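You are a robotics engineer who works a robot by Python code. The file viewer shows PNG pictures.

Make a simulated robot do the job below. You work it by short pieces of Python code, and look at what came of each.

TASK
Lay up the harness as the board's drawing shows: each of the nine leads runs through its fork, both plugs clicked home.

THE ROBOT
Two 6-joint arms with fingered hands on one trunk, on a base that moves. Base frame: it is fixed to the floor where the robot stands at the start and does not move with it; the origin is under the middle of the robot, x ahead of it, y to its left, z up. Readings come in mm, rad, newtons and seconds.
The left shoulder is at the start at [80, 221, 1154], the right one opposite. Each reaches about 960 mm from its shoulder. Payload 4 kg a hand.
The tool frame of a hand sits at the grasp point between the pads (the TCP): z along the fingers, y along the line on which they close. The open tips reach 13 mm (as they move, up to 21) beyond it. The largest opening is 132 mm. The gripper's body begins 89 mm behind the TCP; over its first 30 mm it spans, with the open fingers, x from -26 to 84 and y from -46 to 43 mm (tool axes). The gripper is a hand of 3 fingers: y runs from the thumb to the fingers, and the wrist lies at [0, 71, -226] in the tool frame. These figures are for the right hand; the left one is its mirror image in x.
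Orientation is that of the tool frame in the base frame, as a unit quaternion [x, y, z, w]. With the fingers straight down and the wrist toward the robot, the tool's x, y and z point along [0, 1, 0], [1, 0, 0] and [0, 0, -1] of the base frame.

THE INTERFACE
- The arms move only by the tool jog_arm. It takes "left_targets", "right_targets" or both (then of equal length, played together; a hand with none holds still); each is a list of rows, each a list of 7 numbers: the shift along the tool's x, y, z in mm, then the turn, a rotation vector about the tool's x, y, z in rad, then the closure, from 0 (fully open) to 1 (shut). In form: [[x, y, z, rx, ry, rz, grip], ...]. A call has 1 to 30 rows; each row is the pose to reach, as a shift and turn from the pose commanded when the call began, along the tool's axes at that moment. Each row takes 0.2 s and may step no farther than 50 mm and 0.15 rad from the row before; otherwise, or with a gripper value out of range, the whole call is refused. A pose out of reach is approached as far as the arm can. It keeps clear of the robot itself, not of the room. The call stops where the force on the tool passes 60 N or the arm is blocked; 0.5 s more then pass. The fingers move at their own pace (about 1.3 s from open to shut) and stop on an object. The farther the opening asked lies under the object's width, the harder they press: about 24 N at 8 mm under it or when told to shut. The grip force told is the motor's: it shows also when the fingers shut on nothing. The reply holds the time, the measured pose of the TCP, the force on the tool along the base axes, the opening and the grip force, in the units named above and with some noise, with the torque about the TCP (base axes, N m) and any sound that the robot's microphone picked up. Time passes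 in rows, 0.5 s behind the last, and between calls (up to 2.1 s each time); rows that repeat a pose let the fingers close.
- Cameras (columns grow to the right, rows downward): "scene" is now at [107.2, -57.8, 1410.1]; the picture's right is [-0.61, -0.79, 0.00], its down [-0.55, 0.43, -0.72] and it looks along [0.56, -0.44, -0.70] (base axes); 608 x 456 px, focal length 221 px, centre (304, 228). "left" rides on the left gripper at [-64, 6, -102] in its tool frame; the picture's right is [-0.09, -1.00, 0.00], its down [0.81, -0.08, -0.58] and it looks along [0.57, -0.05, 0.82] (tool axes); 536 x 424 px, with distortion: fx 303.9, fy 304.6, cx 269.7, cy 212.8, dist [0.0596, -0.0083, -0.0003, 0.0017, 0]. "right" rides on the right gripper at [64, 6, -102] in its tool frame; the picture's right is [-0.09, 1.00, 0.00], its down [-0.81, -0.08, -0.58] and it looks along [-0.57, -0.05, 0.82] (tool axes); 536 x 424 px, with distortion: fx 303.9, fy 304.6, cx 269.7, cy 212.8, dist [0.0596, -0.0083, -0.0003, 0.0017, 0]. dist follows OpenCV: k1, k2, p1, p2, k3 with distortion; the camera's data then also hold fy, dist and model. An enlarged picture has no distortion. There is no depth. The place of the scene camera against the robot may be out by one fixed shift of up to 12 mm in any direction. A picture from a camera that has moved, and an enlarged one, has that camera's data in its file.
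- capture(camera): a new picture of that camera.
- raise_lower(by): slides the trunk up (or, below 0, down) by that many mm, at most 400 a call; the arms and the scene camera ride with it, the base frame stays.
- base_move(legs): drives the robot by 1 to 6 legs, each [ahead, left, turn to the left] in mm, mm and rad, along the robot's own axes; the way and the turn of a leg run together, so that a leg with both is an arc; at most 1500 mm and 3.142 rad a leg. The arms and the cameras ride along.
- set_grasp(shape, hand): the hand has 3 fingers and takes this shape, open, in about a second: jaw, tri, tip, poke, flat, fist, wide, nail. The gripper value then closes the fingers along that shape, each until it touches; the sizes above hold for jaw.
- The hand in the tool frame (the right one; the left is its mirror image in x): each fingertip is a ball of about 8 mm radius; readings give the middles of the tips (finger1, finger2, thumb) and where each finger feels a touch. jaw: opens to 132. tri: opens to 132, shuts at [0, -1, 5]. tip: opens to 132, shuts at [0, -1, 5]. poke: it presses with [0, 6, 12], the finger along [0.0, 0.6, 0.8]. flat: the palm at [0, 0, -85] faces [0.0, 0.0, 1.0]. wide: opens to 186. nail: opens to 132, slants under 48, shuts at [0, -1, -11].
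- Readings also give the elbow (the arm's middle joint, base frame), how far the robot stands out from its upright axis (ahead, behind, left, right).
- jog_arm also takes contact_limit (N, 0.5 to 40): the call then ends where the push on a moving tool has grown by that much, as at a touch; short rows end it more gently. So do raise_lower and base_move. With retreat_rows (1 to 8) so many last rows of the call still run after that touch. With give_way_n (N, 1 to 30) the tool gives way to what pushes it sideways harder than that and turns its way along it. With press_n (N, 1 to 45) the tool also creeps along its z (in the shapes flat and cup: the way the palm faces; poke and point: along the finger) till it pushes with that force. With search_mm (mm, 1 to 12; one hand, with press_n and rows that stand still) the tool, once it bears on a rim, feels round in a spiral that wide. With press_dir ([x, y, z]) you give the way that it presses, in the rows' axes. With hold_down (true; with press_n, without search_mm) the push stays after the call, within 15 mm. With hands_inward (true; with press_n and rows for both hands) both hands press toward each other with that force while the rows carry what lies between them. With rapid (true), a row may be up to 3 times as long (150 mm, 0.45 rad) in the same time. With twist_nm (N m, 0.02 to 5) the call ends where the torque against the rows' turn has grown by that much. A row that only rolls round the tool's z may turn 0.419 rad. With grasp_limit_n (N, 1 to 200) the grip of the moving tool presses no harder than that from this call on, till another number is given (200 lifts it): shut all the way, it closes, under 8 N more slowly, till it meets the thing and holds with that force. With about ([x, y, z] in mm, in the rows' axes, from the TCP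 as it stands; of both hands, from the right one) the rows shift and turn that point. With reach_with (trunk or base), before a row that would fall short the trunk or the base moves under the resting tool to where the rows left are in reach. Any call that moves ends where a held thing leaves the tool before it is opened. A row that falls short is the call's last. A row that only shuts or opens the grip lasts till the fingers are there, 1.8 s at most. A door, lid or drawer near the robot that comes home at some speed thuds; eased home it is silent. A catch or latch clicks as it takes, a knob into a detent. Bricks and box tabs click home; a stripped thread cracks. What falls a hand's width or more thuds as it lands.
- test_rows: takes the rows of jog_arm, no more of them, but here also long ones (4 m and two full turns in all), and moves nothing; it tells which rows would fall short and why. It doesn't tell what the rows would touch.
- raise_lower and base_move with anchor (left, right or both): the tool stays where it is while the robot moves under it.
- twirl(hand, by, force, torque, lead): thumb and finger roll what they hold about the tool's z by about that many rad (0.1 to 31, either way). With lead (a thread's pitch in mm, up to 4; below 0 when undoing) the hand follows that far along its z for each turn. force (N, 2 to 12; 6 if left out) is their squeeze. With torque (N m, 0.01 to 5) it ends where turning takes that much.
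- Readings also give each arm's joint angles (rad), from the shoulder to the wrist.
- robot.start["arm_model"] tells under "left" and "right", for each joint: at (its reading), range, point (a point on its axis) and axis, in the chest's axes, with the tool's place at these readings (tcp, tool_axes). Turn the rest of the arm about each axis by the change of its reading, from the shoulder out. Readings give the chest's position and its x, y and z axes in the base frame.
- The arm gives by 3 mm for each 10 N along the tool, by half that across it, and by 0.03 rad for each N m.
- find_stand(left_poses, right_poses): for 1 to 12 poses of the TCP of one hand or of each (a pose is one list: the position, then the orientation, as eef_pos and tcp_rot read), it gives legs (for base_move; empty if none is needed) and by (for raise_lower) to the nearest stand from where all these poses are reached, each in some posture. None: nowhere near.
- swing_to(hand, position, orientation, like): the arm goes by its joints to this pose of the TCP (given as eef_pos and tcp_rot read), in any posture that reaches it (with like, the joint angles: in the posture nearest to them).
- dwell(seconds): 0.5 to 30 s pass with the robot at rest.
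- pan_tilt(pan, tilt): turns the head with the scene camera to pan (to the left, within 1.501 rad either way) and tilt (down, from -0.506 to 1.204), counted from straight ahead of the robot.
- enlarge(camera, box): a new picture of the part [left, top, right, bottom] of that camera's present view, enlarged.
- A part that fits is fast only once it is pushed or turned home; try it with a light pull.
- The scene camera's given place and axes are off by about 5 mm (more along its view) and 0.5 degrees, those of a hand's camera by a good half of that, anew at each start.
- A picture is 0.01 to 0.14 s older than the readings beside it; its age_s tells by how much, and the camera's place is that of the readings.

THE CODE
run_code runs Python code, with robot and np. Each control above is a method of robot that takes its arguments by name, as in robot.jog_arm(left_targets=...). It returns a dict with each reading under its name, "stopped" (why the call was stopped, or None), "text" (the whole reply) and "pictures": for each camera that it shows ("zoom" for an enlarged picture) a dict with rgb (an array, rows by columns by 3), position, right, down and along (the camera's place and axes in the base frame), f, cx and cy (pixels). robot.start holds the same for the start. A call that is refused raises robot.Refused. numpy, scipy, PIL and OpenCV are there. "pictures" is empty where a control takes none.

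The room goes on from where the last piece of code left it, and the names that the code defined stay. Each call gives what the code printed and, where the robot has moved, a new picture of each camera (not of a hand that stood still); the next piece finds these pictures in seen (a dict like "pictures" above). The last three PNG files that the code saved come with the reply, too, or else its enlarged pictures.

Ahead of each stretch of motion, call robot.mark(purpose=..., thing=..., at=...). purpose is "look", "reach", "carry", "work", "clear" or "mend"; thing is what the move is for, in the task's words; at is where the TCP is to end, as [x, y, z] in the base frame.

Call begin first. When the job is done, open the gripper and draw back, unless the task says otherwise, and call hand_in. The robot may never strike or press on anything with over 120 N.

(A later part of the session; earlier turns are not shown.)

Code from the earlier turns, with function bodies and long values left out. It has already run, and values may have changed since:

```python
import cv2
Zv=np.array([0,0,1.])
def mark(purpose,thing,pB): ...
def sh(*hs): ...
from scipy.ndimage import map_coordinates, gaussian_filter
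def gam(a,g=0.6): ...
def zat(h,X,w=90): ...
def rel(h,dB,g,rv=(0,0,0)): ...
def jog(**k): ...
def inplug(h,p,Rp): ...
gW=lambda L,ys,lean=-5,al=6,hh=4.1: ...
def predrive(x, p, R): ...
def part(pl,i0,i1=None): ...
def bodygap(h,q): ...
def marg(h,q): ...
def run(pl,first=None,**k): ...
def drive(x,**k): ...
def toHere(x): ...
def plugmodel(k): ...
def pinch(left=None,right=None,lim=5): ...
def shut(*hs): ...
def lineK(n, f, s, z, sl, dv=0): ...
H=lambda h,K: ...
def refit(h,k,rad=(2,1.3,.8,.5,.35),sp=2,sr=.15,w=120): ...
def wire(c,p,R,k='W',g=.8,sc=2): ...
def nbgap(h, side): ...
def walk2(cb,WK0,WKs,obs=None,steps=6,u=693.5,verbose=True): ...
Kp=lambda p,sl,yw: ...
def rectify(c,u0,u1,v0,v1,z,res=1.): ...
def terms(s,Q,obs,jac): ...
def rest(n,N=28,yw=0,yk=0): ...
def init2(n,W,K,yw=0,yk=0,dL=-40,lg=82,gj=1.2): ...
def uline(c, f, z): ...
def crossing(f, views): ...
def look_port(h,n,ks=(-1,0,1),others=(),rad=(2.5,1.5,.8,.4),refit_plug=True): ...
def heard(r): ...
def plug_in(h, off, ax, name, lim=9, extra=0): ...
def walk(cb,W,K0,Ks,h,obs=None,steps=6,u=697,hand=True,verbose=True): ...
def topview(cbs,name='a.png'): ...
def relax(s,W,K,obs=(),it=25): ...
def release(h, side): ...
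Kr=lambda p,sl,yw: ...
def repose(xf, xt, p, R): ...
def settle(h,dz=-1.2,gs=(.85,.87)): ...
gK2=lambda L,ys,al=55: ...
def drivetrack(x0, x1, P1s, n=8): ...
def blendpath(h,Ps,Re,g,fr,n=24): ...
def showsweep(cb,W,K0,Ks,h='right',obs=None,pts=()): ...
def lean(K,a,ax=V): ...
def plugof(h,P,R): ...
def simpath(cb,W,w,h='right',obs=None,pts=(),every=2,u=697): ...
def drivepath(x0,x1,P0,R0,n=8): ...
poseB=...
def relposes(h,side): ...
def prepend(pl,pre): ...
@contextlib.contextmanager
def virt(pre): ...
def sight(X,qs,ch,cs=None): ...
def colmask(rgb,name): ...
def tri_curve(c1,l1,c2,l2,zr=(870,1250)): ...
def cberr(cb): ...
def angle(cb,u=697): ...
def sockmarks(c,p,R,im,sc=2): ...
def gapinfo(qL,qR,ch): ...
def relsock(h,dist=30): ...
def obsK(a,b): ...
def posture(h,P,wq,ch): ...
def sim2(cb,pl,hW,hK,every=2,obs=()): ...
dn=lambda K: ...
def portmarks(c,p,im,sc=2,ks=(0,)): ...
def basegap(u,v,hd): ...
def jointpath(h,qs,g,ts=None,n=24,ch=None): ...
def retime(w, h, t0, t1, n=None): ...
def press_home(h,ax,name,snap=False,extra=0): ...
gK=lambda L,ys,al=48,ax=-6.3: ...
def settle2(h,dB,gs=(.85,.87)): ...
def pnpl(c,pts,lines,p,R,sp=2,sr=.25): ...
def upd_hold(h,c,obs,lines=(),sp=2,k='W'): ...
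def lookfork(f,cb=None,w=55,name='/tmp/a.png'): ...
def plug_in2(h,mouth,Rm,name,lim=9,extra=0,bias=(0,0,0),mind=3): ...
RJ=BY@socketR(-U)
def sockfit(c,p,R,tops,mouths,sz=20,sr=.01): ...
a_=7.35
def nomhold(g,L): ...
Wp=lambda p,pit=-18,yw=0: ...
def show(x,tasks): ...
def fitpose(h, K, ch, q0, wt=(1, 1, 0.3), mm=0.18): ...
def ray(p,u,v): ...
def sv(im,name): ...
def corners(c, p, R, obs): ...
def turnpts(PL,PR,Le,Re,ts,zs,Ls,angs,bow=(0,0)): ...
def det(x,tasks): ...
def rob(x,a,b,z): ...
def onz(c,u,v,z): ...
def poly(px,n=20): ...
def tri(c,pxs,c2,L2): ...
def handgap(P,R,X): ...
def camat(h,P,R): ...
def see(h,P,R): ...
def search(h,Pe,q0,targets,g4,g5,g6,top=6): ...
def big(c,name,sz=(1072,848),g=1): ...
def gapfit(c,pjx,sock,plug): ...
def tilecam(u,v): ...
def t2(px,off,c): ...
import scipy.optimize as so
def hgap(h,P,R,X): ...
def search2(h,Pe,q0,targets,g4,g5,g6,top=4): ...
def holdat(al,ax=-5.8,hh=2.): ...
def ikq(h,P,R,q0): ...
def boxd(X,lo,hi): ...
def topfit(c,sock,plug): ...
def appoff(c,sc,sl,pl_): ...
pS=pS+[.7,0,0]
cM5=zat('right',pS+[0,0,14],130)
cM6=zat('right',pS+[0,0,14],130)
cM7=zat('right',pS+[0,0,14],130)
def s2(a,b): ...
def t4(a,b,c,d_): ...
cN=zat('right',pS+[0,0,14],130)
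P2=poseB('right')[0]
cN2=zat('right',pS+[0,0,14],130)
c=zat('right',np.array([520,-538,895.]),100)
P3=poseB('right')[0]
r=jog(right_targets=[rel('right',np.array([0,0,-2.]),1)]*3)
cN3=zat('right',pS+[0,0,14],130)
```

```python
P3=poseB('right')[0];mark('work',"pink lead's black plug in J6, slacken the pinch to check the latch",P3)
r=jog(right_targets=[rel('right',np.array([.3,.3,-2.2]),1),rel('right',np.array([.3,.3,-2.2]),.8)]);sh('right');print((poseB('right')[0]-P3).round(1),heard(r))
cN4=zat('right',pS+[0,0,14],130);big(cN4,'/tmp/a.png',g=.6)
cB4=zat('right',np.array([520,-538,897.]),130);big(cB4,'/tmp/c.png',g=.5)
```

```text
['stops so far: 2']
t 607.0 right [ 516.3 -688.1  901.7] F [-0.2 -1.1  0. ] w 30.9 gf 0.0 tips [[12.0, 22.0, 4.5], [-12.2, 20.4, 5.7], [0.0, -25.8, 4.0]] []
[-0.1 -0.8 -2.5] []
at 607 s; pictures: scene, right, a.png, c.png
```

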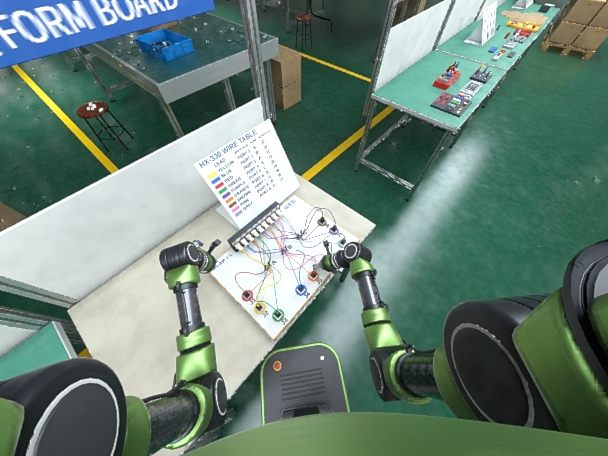

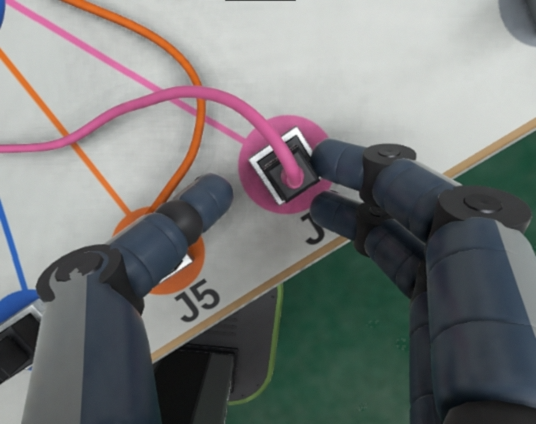

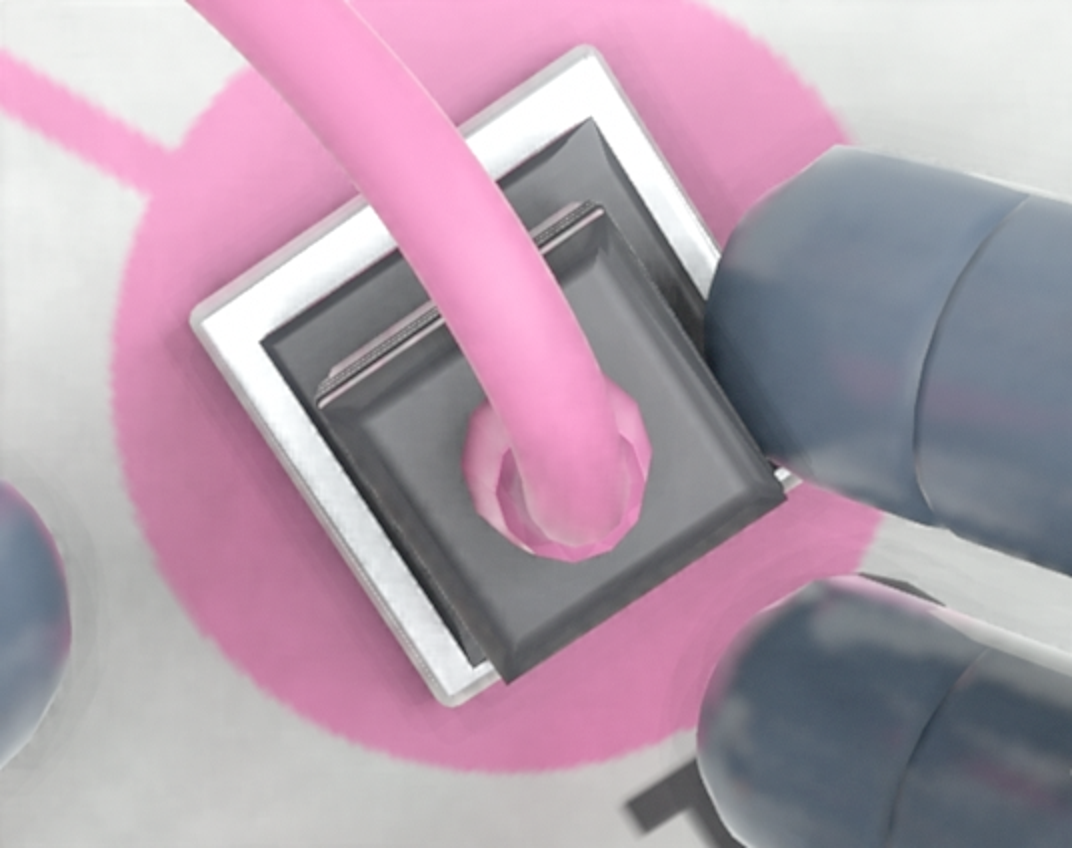

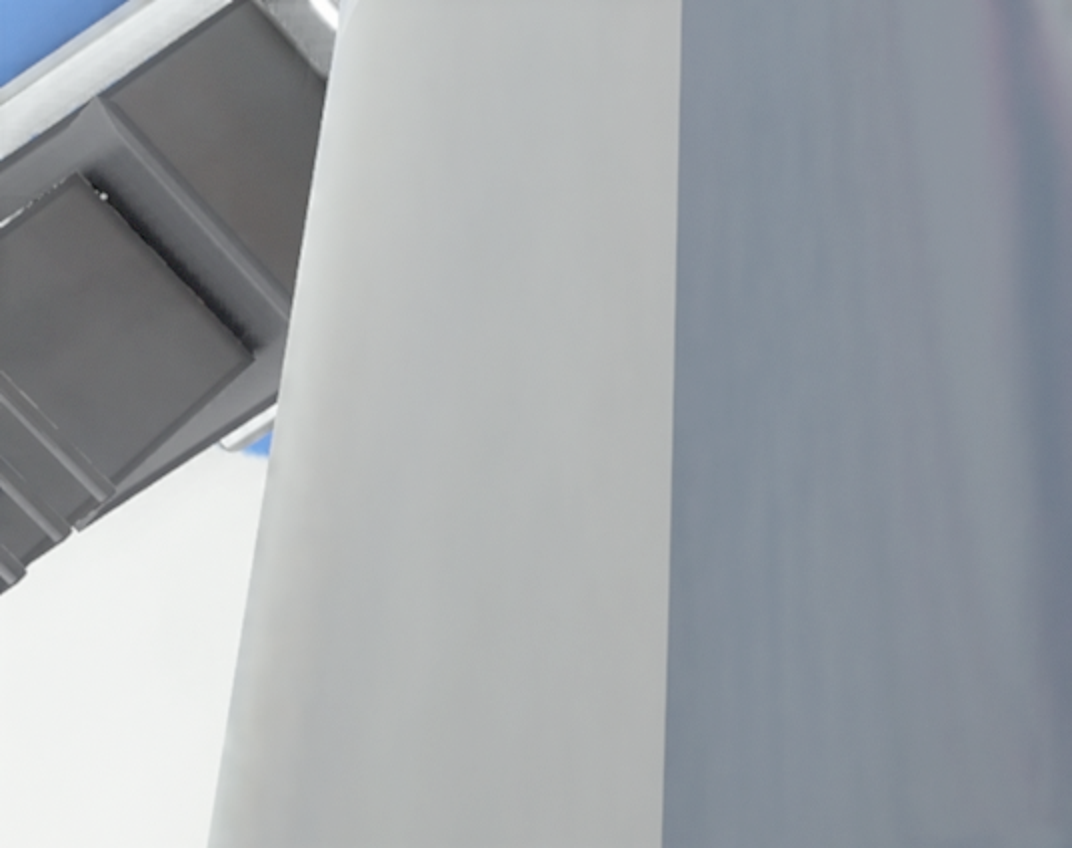

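```python
r=jog(right_targets=[rel('right',np.array([-1.,0,1.5]),.8),rel('right',np.array([-1.,0,1.5]),1),rel('right',np.array([-1.,0,1.5]),1)]);sh('right');inplug('right',pS+[0,0,14],RJ)
cN5=zat('right',pS+[0,0,14],130);big(cN5,'/tmp/b.png',g=.6)
P1=poseB('right')[0];mark('work',"press the pink lead's black plug home in J6",P1-[0,0,3])
r=jog(right_targets=[rel('right',np.array([.3,.5,-x]),1) for x in np.linspace(2.5,14,6)],contact_limit=26);sh('right');print('went',(poseB('right')[0]-P1).round(1),heard(r));inplug('right',pS+[0,0,11.6],RJ)
cN6=zat('right',pS+[0,0,14],130);big(cN6,'/tmp/a.png',g=.6)
```

```text
['stops so far: 2']
t 610.0 right [ 515.2 -687.   901.4] F [ 1.7  1.5 -0.3] w 4.9 gf 24.4 tips [[12.2, 19.0, 4.2], [-11.7, -0.7, 3.6], [-0.2, -5.5, 2.0]] [('right_touch', [[9.3, 15.2, 3.2], None, [-0.8, 0.4, 3.6]])]
right tips [[-4.1, 12.3, 3.1], [5.5, -15.3, 13.5], [-0.3, -15.0, 2.3]] touch [[-3.7, 7.5, 4.0], None, [1.2, -9.7, 5.1]]
['stops so far: 2']
t 611.5 right [ 514.7 -687.8  898.3] F [-1.1  2.3 17.5] w 6.0 gf 24.0 tips [[11.1, 19.6, 4.0], [-12.4, -0.5, 3.0], [0.2, -3.8, 0.5]] [('right_touch', [[8.7, 14.6, 2.5], None, [-1.0, -0.7, 2.1]])]
went [-0.6 -0.8 -3.1] []
right tips [[-3.4, 13.1, 5.0], [6.0, -14.7, 14.8], [-1.2, -12.8, 3.8]] touch [[-3.6, 7.4, 5.1], None, [0.6, -10.2, 5.8]]
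at 612 s; pictures: scene, right, b.png, a.png
```

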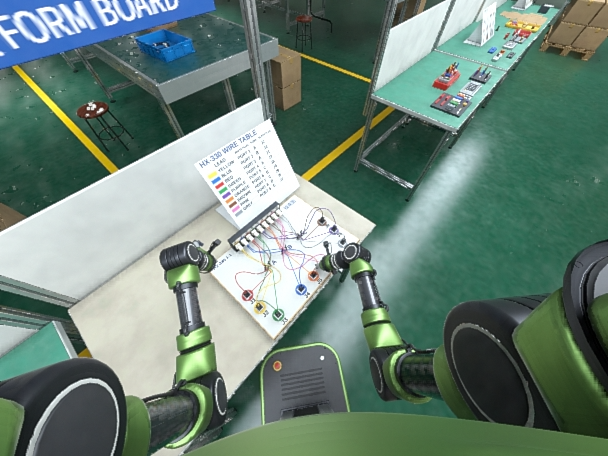

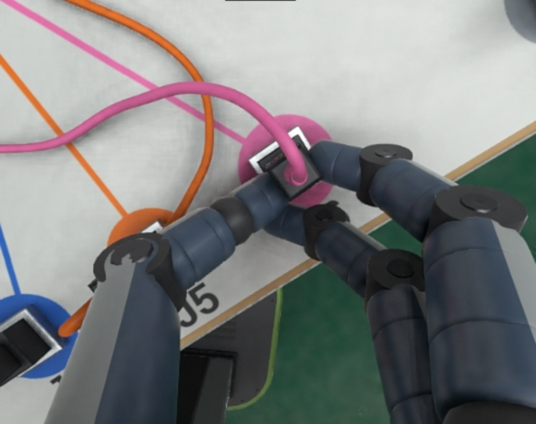

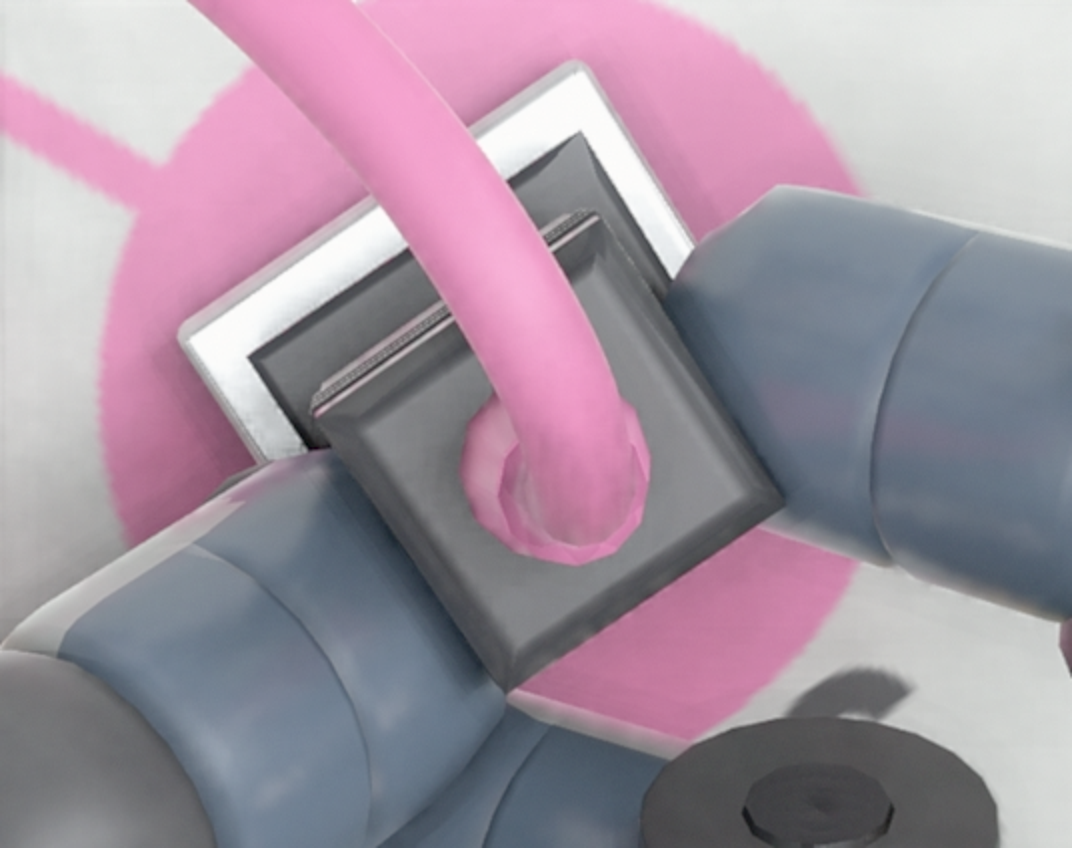

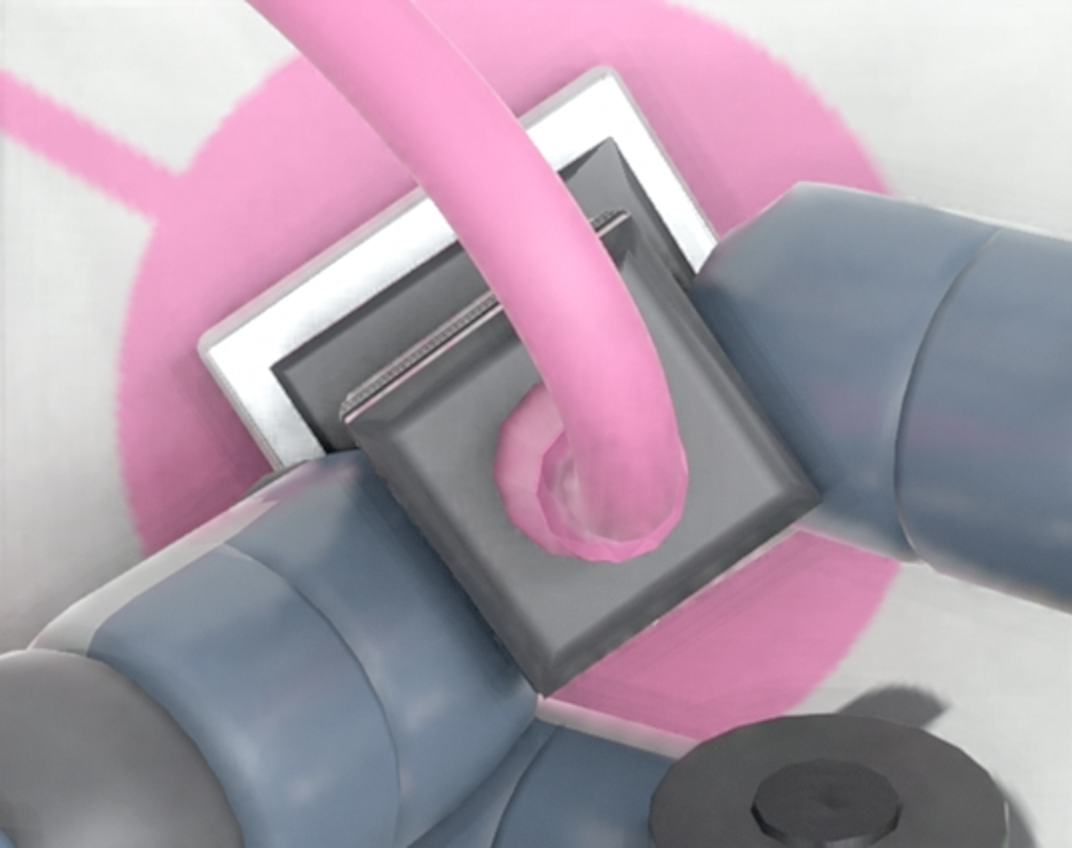

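```python
def edge(c,a,b,f0=.08,f1=.92,w=5,sign=0):
    g=gam(c['rgb'],.6).astype(float).mean(2);a=np.array(a,float)/2-.25;b=np.array(b,float)/2-.25;t=(b-a)/np.linalg.norm(b-a);n=np.array([-t[1],t[0]]);P=[]
    for f_ in np.linspace(f0,f1,30):
        s=np.arange(-w,w+.01,.1);q=a+(b-a)*f_+s[:,None]*n;v=map_coordinates(g,[q[:,1],q[:,0]],order=3);dv=np.gradient(gaussian_filter(v,5));dv=np.abs(dv) if not sign else dv*sign
        P.append(a+(b-a)*f_+s[dv.argmax()]*n)
    return np.array(P)
def eccscale(c0,c1,poly0,shift,excl=None):
    g0=gam(c0['rgb'],.6).astype(np.float32).mean(2);g1=gam(c1['rgb'],.6).astype(np.float32).mean(2)
    m=np.zeros(g0.shape,np.uint8);cv2.fillPoly(m,[(np.array(poly0)/2).astype(np.int32)],1)
    hsv=cv2.cvtColor(c0['rgb'],cv2.COLOR_RGB2HSV);pk=cv2.dilate(((hsv[...,1]>70)&(hsv[...,2]>90)).astype(np.uint8),np.ones((31,31),np.uint8)) if excl else 0
    if excl: m=m*(1-pk)
    yy,xx=np.nonzero(m);cx,cy=xx.mean(),yy.mean();G0=gaussian_filter(g0,1)[yy,xx];G1=gaussian_filter(g1,1)
    def rs(x):
        X=cx+x[0]+shift[0]/2+(1+x[2]/100)*(xx-cx)-x[3]/100*(yy-cy);Y=cy+x[1]+shift[1]/2+(1+x[2]/100)*(yy-cy)+x[3]/100*(xx-cx)
        return (1+x[4]/10)*map_coordinates(G1,[Y,X],order=1)+x[5]-G0
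    s=so.least_squares(rs,np.zeros(6),loss='soft_l1',f_scale=5,diff_step=None,x_scale=1.,jac=lambda x:np.array([(rs(x+e*.05)-rs(x-e*.05))/.1 for e in np.eye(6)]).T)
    return 1+s.x[2]/100
# reference: cN (fresh snap, pressed 20 N)
sockpoly=[(165,360),(590,65),(640,150),(560,190),(330,400),(300,470),(250,490)]
PIC={'cM5 pressed':(cM5,(262,348),(337,398)),'cM6':(cM6,(277,363),(352,434)),'cM7':(cM7,(282,360),(350,421)),'cN2 9N':(cN2,(258,346),(353,409)),'cN3':(cN3,(256,345),(354,406)),'cN4 open':(cN4,(261,341),(321,410)),'cN5':(cN5,(247,357),(315,418)),'cN6':(cN6,(271,368),(345,424))}
plugpoly=[(335,445),(640,225),(820,520),(545,715)]
for k,(c,s0,p0_) in PIC.items():
    ss=eccscale(cN,c,[(165,360),(420,180),(450,240),(300,350),(290,440),(250,490)],np.array(s0)-[254,381]);ss2=None
    print(k,round(ss,4))
```

```text
cM5 pressed 0.9659
cM6 0.9355
cM7 0.9164
cN2 9N 0.9715
cN3 0.963
cN4 open 0.9725
cN5 0.9455
cN6 0.9567
at 612 s; pictures: none, as the robot has not moved
```

```python
CN={'cM5 pressed (old)':(cM5,(262,348),(599,121),(337,398),(616,197),(806,477),(529,671)),
'cM6 2N':(cM6,(277,363),(610,139),(352,434),(627,233),(807,514),(539,697)),
'cM7 slid':(cM7,(282,360),(606,143),(350,421),(624,224),(803,503),(538,688)),
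'cN fresh pressed':(cN,(254,381),(595,151),(352,453),(636,246),(823,529),(545,722)),
'cN2 9N':(cN2,(258,346),(587,123),(353,409),(630,207),(810,487),(541,675)),
'cN3 4N':(cN3,(256,345),(584,123),(354,406),(630,202),(811,482),(543,671)),
'cN4 open':(cN4,(261,341),(591,117),(321,410),(606,211),(788,498),(507,686)),
'cN5 repinch':(cN5,(247,357),(582,131),(315,418),(601,216),(786,503),(506,693)),
'cN6 pressed':(cN6,(271,368),(611,136),(345,424),(632,216),(822,498),(543,697))}
def height(c,s0,s1,a,b,c_,d_,show=False):
    s0=np.array(s0,float);s1=np.array(s1,float);t=(s1-s0)/np.linalg.norm(s1-s0);n=np.array([-t[1],t[0]])
    L=edge(c,s0+n*12,s0+n*75,0,1,3);Rr=edge(c,s1+n*12,s1+n*75,0,1,3);Bk=edge(c,s0+t*15,s0+t*150,0,1,3)
    bk=edge(c,a,b,.06,.42,2,sign=-1);fr=edge(c,d_,c_,.3,.9,3)
    f2=lambda P:[tuple((p+.25)*2) for p in P[::3]]
    import io,contextlib
    with contextlib.redirect_stdout(io.StringIO()):
        ps,Rs=pnpl(c,[],[((0,-10.5,-10.5),(0,-10.5,10.5),f2(L)),((0,10.5,-10.5),(0,10.5,10.5),f2(Rr)),((0,-10.5,-10.5),(0,10.5,-10.5),f2(Bk))],pS,RJ,sp=30,sr=.004)
        p,R=pnpl(c,[((-9.6,-a_,a_),d_)],[((-9.6,-a_,-a_),(-9.6,a_,-a_),f2(bk)),((-9.6,-a_,a_),(-9.6,a_,a_),f2(fr))],ps+[0,0,14],RJ,sp=30,sr=(.05,.003,.003))
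    return ps,p-ps
for k,v in CN.items():
    ps,e=height(*v);print(k,ps.round(1),e.round(2))
```

```text
cM5 pressed (old) [ 520.1 -698.1  884.3] [ 0.18  0.14 14.15]
cM6 2N [ 519.3 -698.   884.9] [-0.58  0.53 13.43]
cM7 slid [ 519.6 -698.2  885.3] [ 0.12  0.33 17.71]
cN fresh pressed [ 519.2 -697.3  885.2] [-1.33  0.15 12.9 ]
cN2 9N [ 520.9 -697.6  886.1] [-0.8  -0.51 15.21]
cN3 4N [ 520.9 -697.5  885.7] [-0.84 -0.67 15.91]
cN4 open [ 520.8 -698.1  885. ] [-0.24  1.06 16.28]
cN5 repinch [ 520.3 -697.3  884.4] [-0.23  0.52 16.44]
cN6 pressed [ 519.1 -698.3  885.5] [-0.19  0.31 13.76]
at 612 s; pictures: none, as the robot has not moved
```

```python
def meanF(r,h='right'):
    l=[l for l in r['text'].split('\n') if l.startswith(h+'_mean')];return l
P2=poseB('right')[0];mark('work',"pink lead's black plug in J6, light pull",P2+[0,0,3])
r=jog(right_targets=[rel('right',np.array([0,0,x]),1) for x in(5,9.5)]);sh('right')
P3,R3=poseB('right')
r=jog(right_targets=[[0,0,0,0,0,0,1]]*6,press_n=5,press_dir=list(map(float,R3.T@Zv)));sh('right');print((poseB('right')[0]-P3).round(1),heard(r),meanF(r))
cN7=zat('right',pS+[0,0,14],130);big(cN7,'/tmp/a.png',g=.6)
```

```text
['stops so far: 2']
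t 612.5 right [ 516.  -687.8  899. ] F [ 1.2 -0.8  0.1] w 5.5 gf 24.1 tips [[12.1, 19.9, 4.9], [-12.4, -0.5, 3.0], [0.2, -3.8, 0.5]] [('right_touch', [[9.2, 16.3, 4.0], None, [-1.1, -0.6, 2.3]])]
['stops so far: 2']
t 614.1 right [ 515.4 -686.4  901.8] F [ 0.4 -1.1 -4.3] w 4.6 gf 23.3 tips [[12.1, 19.9, 4.9], [-11.7, -1.6, 2.7], [0.2, -3.8, 0.5]] [('right_touch', [[8.5, 15.3, 3.9], None, [-0.8, 0.2, 3.3]])]
[-0.7  1.5  2.8] [] ['right_mean force: [0.1, -1.48, -2.7]']
at 614 s; pictures: scene, right, a.png
```

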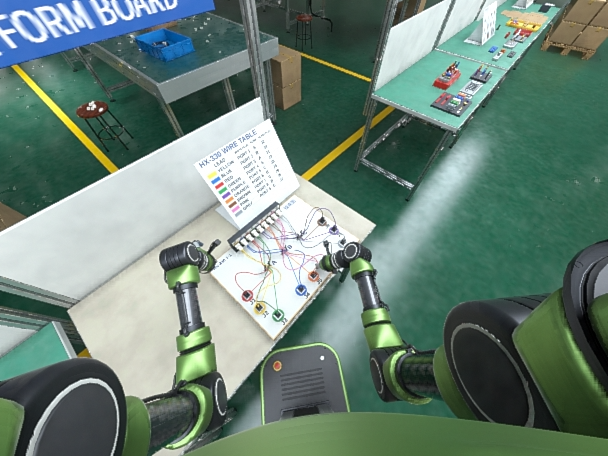

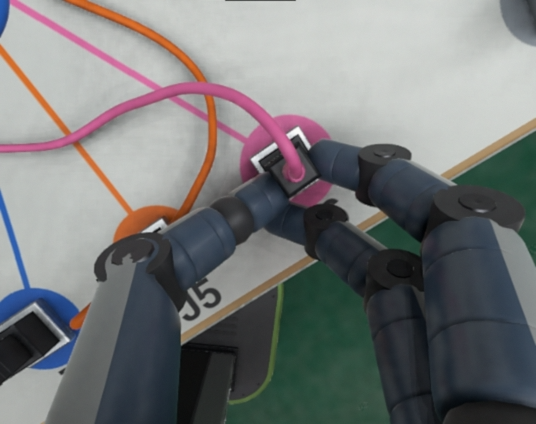

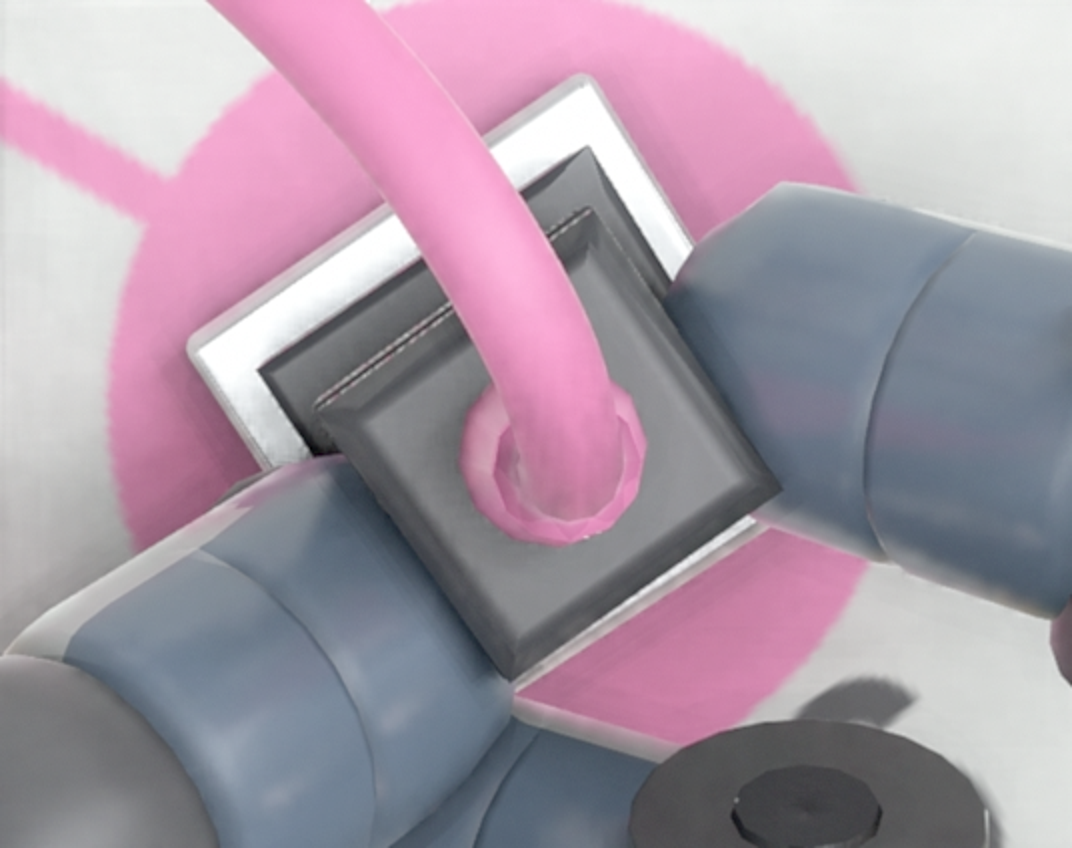

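```python
print(height(cN7,(258,370),(587,147),(315,412),(593,211),(782,489),(511,683)));print(r['text'])
```

```text
(array([ 519.518, -697.135,  884.516]), array([ 0.937,  0.423, 15.689]))
t: 614.1
left_eef_pos: [715.3, -606.3, 1040.4]
left_tcp_rot: [0.716, 0.564, 0.118, 0.394]
left_contact_force: [-1.2, 0.8, 0.0]
left_mean force: [-0.06, -0.01, -0.08]
left_ft_torque: [-0.02, 0.04, -0.01]
left_grip_width: 22.4
left_grasp_force: 0.0
left_shape: tip
left_fingertips: [[-11.3, 19.0, 6.2], [12.0, 20.3, 5.2], [0.1, -20.8, 4.5]]
left_joint angles: [0.185, -0.103, 0.0, 1.936, 0.195, -1.602, 0.503]
left_elbow: [395.7, -258.7, 1187.7]
right_eef_pos: [289.5, -808.0, 901.8]
right_tcp_rot: [0.903, -0.38, 0.174, 0.096]
right_contact_force: [0.0, -1.2, -4.3]
right_mean force: [0.1, -1.48, -2.7]
right_ft_torque: [0.06, -0.02, 0.03]
right_grip_width: 4.6
right_grasp_force: 23.3
right_shape: jaw
right_fingertips: [[12.1, 19.9, 4.9], [-11.7, -1.6, 2.7], [0.2, -3.8, 0.5]]
right_touch: [[8.5, 15.3, 3.9], -, [-0.8, 0.2, 3.3]]
right_joint angles: [0.056, -0.124, 0.0, 1.587, 0.756, -1.354, 1.035]
right_elbow: [21.0, -494.3, 1187.0]
right joints allow a turn about the tool's z of: [1.396, -4.363]
trunk travel left (down, up): [-817.0, 23.0]
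robot x, y, heading: [163.5, -311.6, -0.998]
stands out: [574.0, 290.0, 347.0, 301.0]
chest position: [165.6, -318.3, 1565.1]
chest axes: [[0.5391, -0.8422, -0.0023], [0.8422, 0.5392, 0.0001], [0.0011, -0.002, 1.0]]
head pan, tilt: [-0.152, 1.0]
stops so far: 2
at 614 s; pictures: none, as the robot has not moved
```

```python
P3=poseB('right')[0];mark('mend',"pink lead's black plug, freed by the pull, lifted clear of J6",P3+[0,0,10])
r=jog(right_targets=[rel('right',np.array([0,-.3,x]),1) for x in(4.5,9)]);sh('right');print((poseB('right')[0]-P3).round(1),heard(r))
cM8=zat('right',pS+[0,0,16],130);big(cM8,'/tmp/a.png',g=.6)
```

```text
['heard: pop', 'stops so far: 2']
t 615.7 right [ 515.4 -686.5  912.8] F [ 0.4 -0.5  0.6] w 4.5 gf 24.1 tips [[12.1, 19.9, 4.9], [-11.7, -1.6, 2.7], [0.2, -3.8, 0.5]] [('right_touch', [[9.0, 16.0, 3.7], None, [-1.1, -0.4, 3.3]])]
[ 0.1 -0.2 11. ] ['heard: pop']
at 616 s; pictures: scene, right, a.png
```

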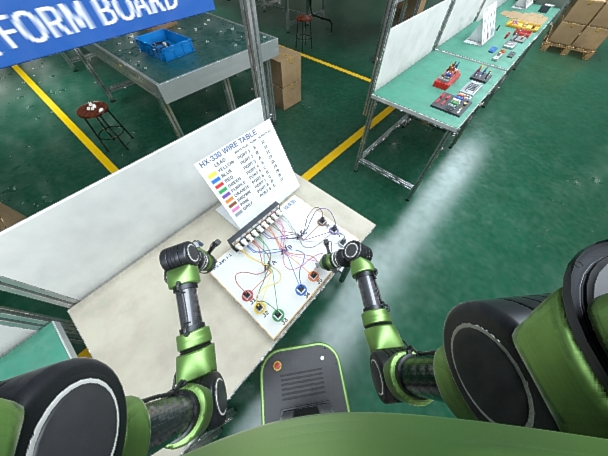

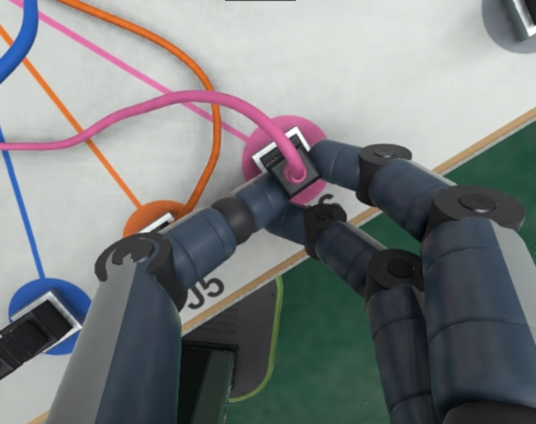

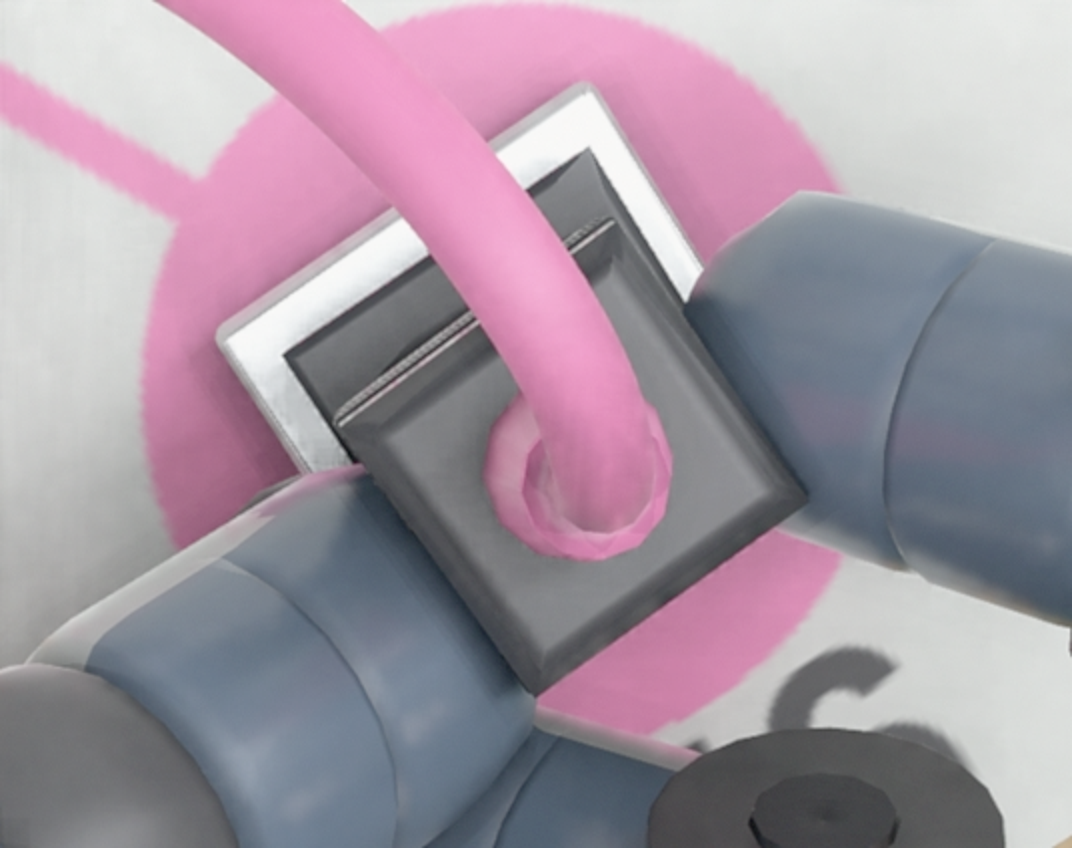

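```python
print(height(cM8,(283,355),(588,148),(337,430),(615,223),(810,497),(536,697)))
appoff(cM8,s2((283,355),(588,148)),[],t4((337,430),(615,223),(810,497),(536,697)))
```

```text
(array([ 520.29 , -697.98 ,  884.411]), array([-0.127,  0.921, 27.408]))
rms 0.04
rms 0.07
[ 520.1 -697.9  884.2] [-0.08  0.87 27.4 ]
at 616 s; pictures: none, as the robot has not moved
```

```python
P0,R0=poseB('right');mark('work',"pink lead's black plug into J6",P0-[0,0,15])
r=jog(right_targets=[rel('right',np.array([.6,-.6,-x]),1) for x in(2.5,5.5,8.2,10.8,13.4,16,18)],contact_limit=9);sh('right')
dz=P0[2]-poseB('right')[0][2];print('down %.1f'%dz,heard(r))
if dz>7.5:
    P1=poseB('right')[0]
    r=jog(right_targets=[rel('right',np.array([0,0,-x]),1) for x in np.linspace(2.5,15.5,6)],contact_limit=26);sh('right');print('went',(poseB('right')[0]-P1).round(1),heard(r))
    inplug('right',pS+[0,0,11.6],RJ)
cO1=zat('right',pS+[0,0,14],130);big(cO1,'/tmp/a.png',g=.6)
```

```text
['stops so far: 2', "stopped in row 7 (right hand): the force on the tool changed by as much as was asked; the commanded pose now lies on the row's line, as far along as the tool got"]
t 617.6 right [ 515.6 -686.3  902.4] F [-1.   0.2  0.3] w 5.1 gf 23.5 tips [[12.1, 19.9, 4.9], [-11.7, -1.6, 2.7], [1.1, -2.7, 1.3]] [('right_touch', [[9.8, 16.4, 3.7], None, [-1.0, 1.5, 1.6]])]
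down 10.4 []
['heard: snap', 'stops so far: 2']
t 619.2 right [ 516.  -686.2  897.5] F [-1.3  3.7 20.1] w 5.6 gf 24.3 tips [[12.1, 19.9, 4.9], [-11.9, -0.7, 2.4], [1.1, -2.7, 1.3]] [('right_touch', [[9.5, 16.0, 3.0], None, [-1.2, 1.6, 2.1]])]
went [ 0.4  0.  -4.9] ['heard: snap']
right tips [[-2.2, 12.4, 2.7], [6.1, -16.4, 13.2], [-0.0, -12.9, 2.0]] touch [[-2.7, 7.5, 3.5], None, [1.4, -9.9, 5.6]]
at 619 s; pictures: scene, right, a.png
```

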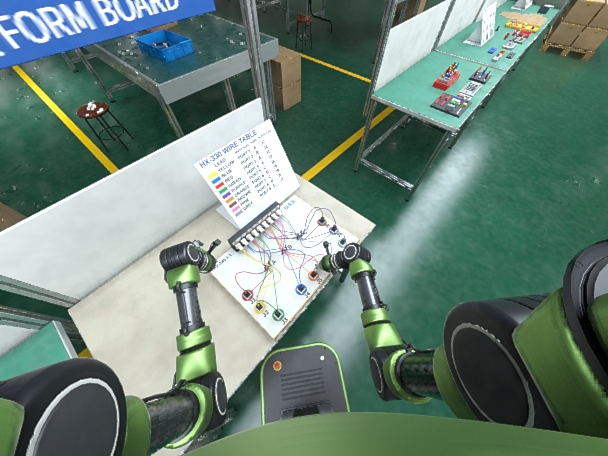

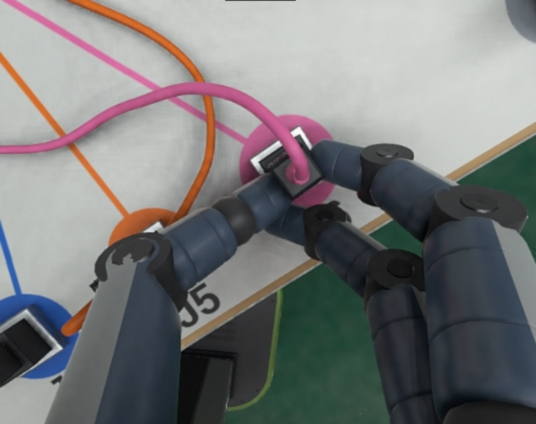

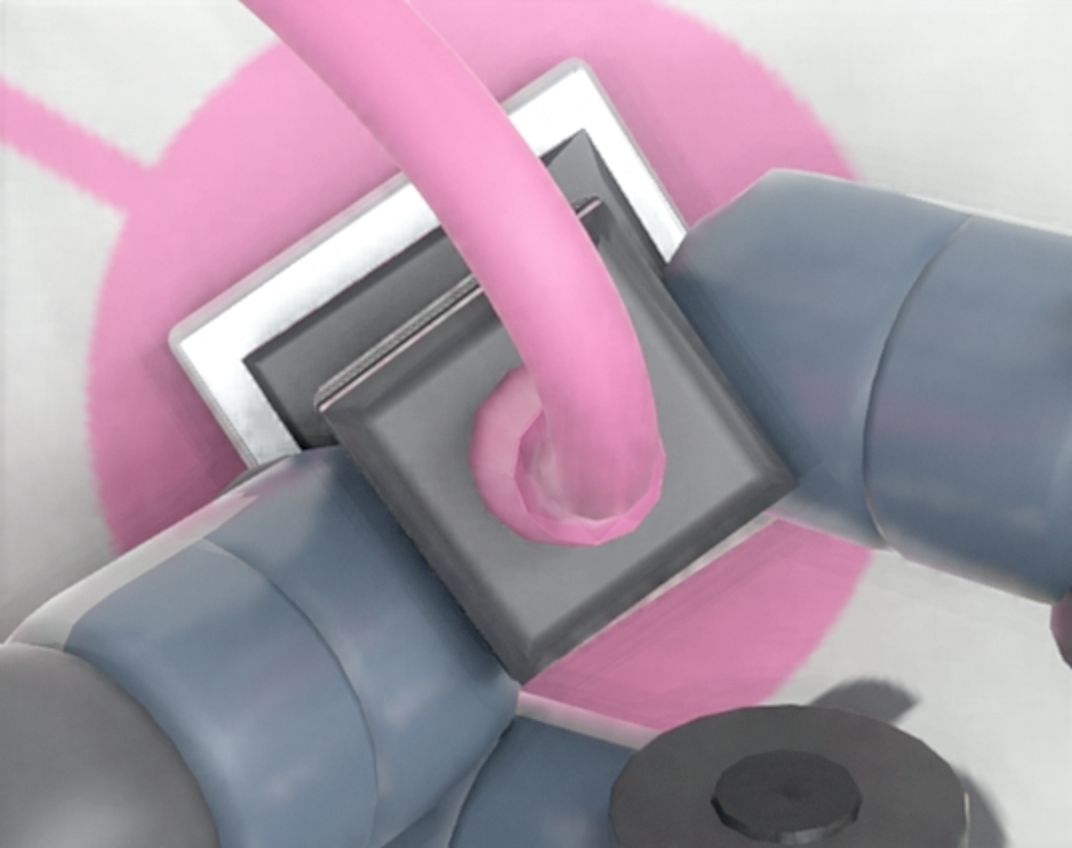

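```python
print(height(cO1,(242,361),(584,129),(319,412),(603,203),(799,483),(520,684)))
P2=poseB('right')[0];mark('work',"pink lead's black plug in J6, light pull",P2+[0,0,4])
rows=[rel('right',np.array([0,0,5.]),1),rel('right',np.array([0,.3,9.5]),1),rel('right',np.array([0,.3,9.5]),.8),rel('right',np.array([-.6,0,12.5]),.8),rel('right',np.array([-.6,0,12.5]),1),rel('right',np.array([-.6,0,12.5]),1)]
r=jog(right_targets=rows);sh('right');inplug('right',pS+[0,0,11.6],RJ)
cO2=zat('right',pS+[0,0,14],130);big(cO2,'/tmp/b.png',g=.6)
```

```text
(array([ 520.112, -697.283,  884.74 ]), array([ 0.089,  0.202, 13.86 ]))
['stops so far: 2']
t 622.8 right [ 512.3 -686.8  899. ] F [-4.  -0.2 -0.1] w 2.8 gf 24.2 tips [[11.9, 21.5, 4.3], [-12.0, 4.5, 5.9], [-0.7, -3.0, 2.4]] [('right_touch', [[8.7, 15.6, 4.2], [-7.3, 3.2, 12.3], [1.9, 1.9, 3.9]])]
right tips [[-4.0, 14.2, 7.4], [7.5, -10.6, 18.4], [0.2, -13.1, 6.7]] touch [[-2.6, 7.6, 7.2], [11.6, -8.3, 11.9], [0.4, -7.4, 6.4]]
at 623 s; pictures: scene, right, b.png
```

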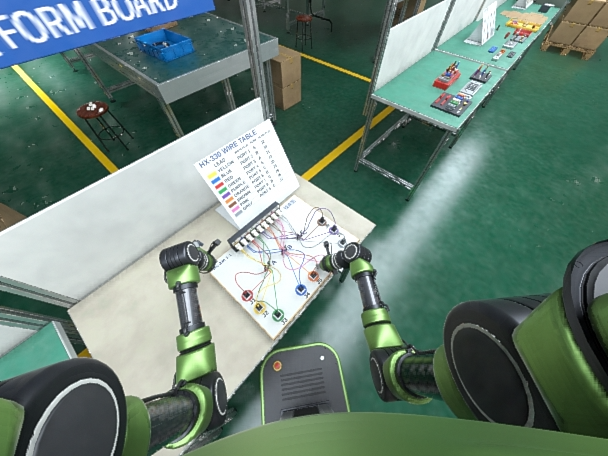

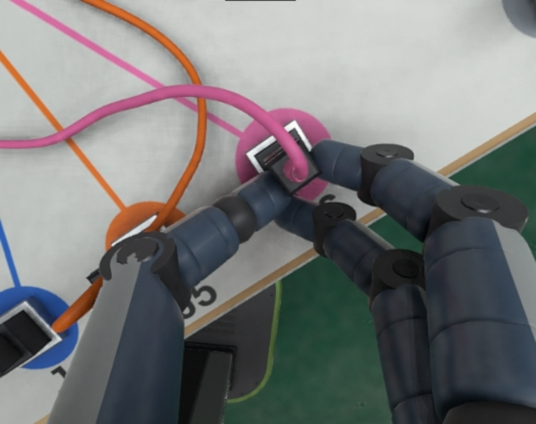

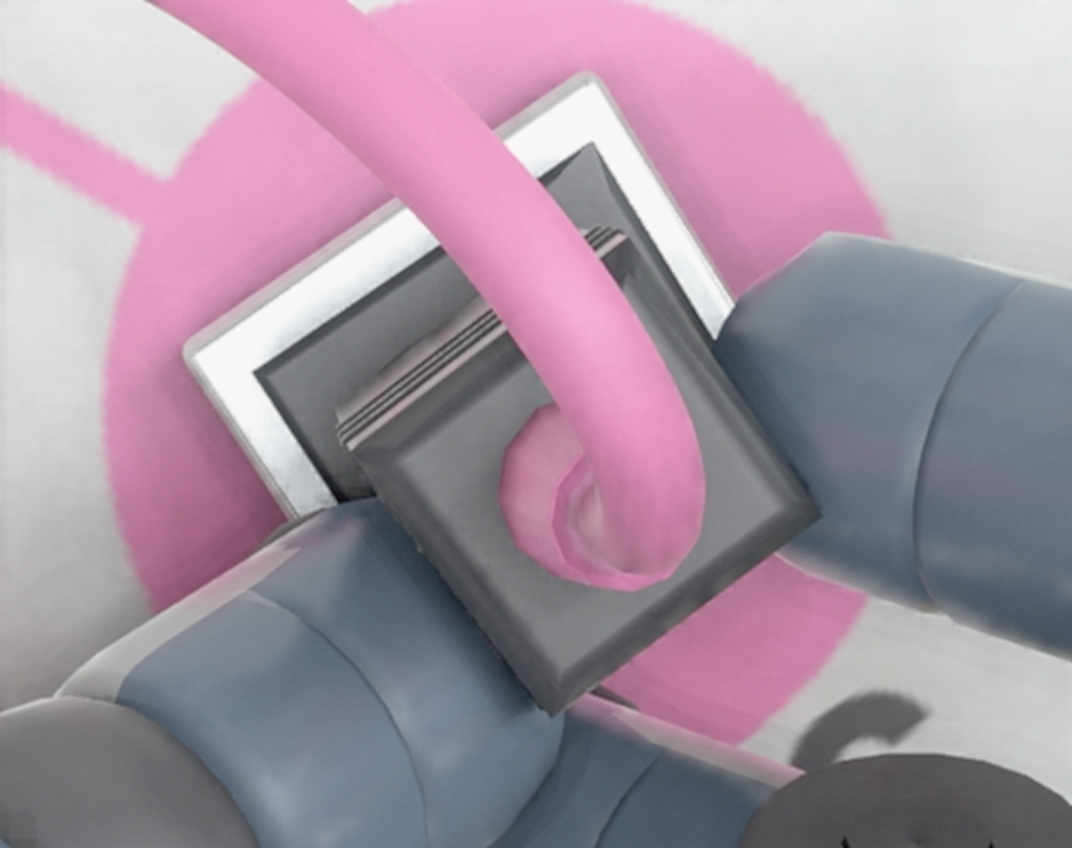

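```python
v_=np.array([.5,0,4.]);mark('mend',"new pinch on the pink lead's black plug",poseB('right')[0]+[2.5,0,4])
r=jog(right_targets=[rel('right',np.zeros(3),.8),rel('right',v_,.8)]);sh('right');inplug('right',pS+[0,0,11.6],RJ)
cO3=zat('right',pS+[0,0,14],130);big(cO3,'/tmp/b.png',g=.6)
```

```text
['stops so far: 2']
t 625.5 right [ 514.5 -687.6  904.3] F [ 1.  -1.3 -0.2] w 27.5 gf 0.0 tips [[12.4, 23.0, 6.0], [-11.5, 20.5, 5.4], [-0.6, -23.7, 3.9]] [('right_touch', [[7.3, 16.5, 4.1], None, None])]
right tips [[-7.9, 16.9, 5.1], [1.0, 4.3, 23.5], [-3.1, -30.1, -6.0]] touch [[-7.4, 8.6, 6.8], None, None]
at 626 s; pictures: scene, right, b.png
```

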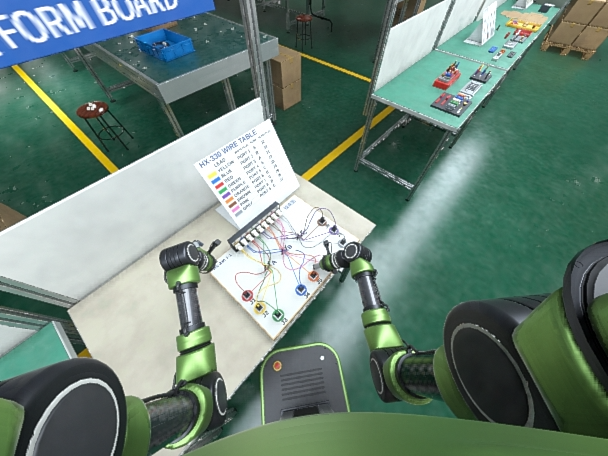

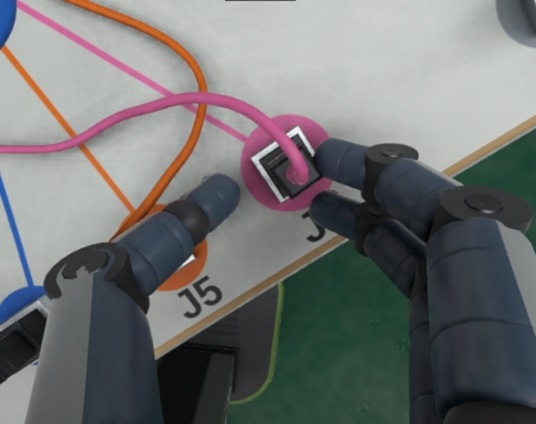

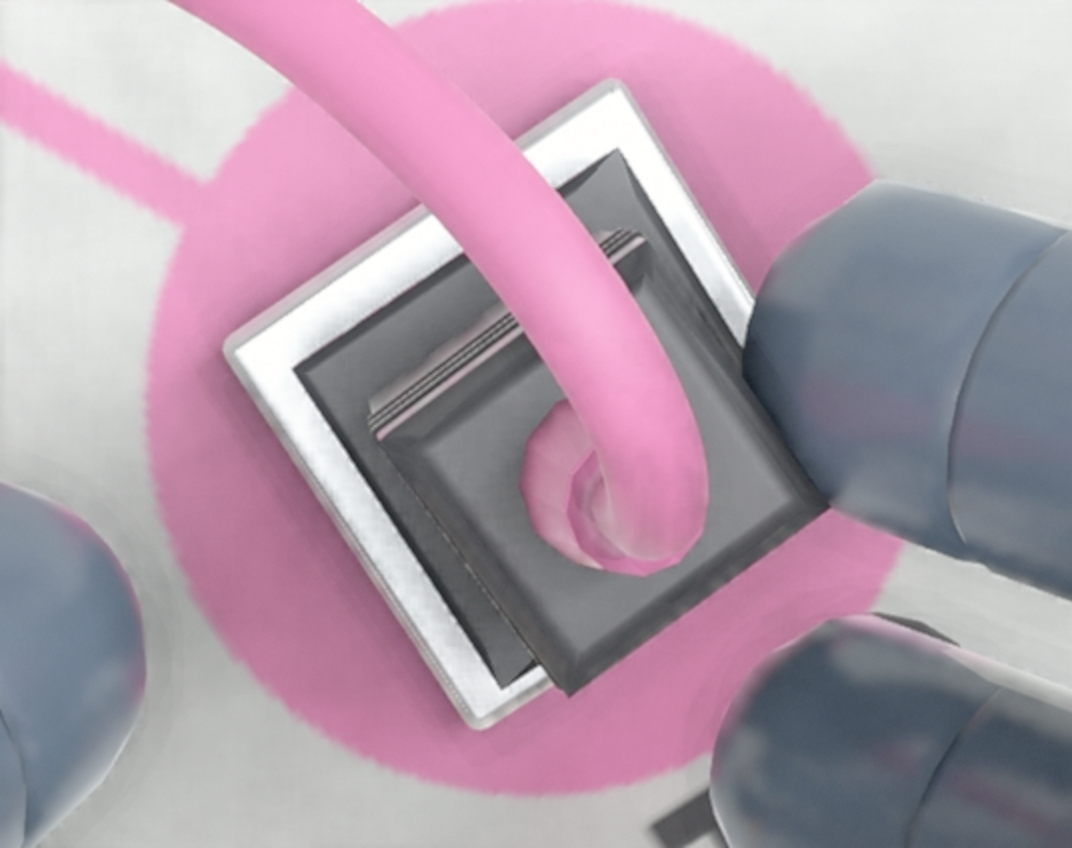

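```python
print(height(cO3,(295,370),(619,149),(378,442),(646,241),(833,507),(569,698)))
v_=np.array([.6,-.8,-.6])
r=jog(right_targets=[rel('right',v_,.8),rel('right',v_,1),rel('right',v_,1),rel('right',v_,1)]);sh('right');inplug('right',pS+[0,0,11.6],RJ)
cO4=zat('right',pS+[0,0,14],130);big(cO4,'/tmp/b.png',g=.6)
```

```text
(array([ 519.049, -698.62 ,  884.719]), array([-1.094,  0.115, 13.933]))
['stops so far: 2']
t 627.9 right [ 515.6 -688.1  902.2] F [-0.3 -0.2 -0.1] w 5.4 gf 11.0 tips [[12.0, 20.2, 4.9], [-11.6, 1.9, 3.2], [0.1, -4.8, 2.2]] [('right_touch', [[9.6, 14.7, 3.6], None, [0.5, -0.4, 3.2]])]
right tips [[-6.6, 14.5, 3.3], [1.8, -12.0, 14.4], [-3.4, -13.1, 2.0]] touch [[-6.6, 8.3, 3.1], None, [-2.9, -8.9, 3.4]]
at 628 s; pictures: scene, right, b.png
```

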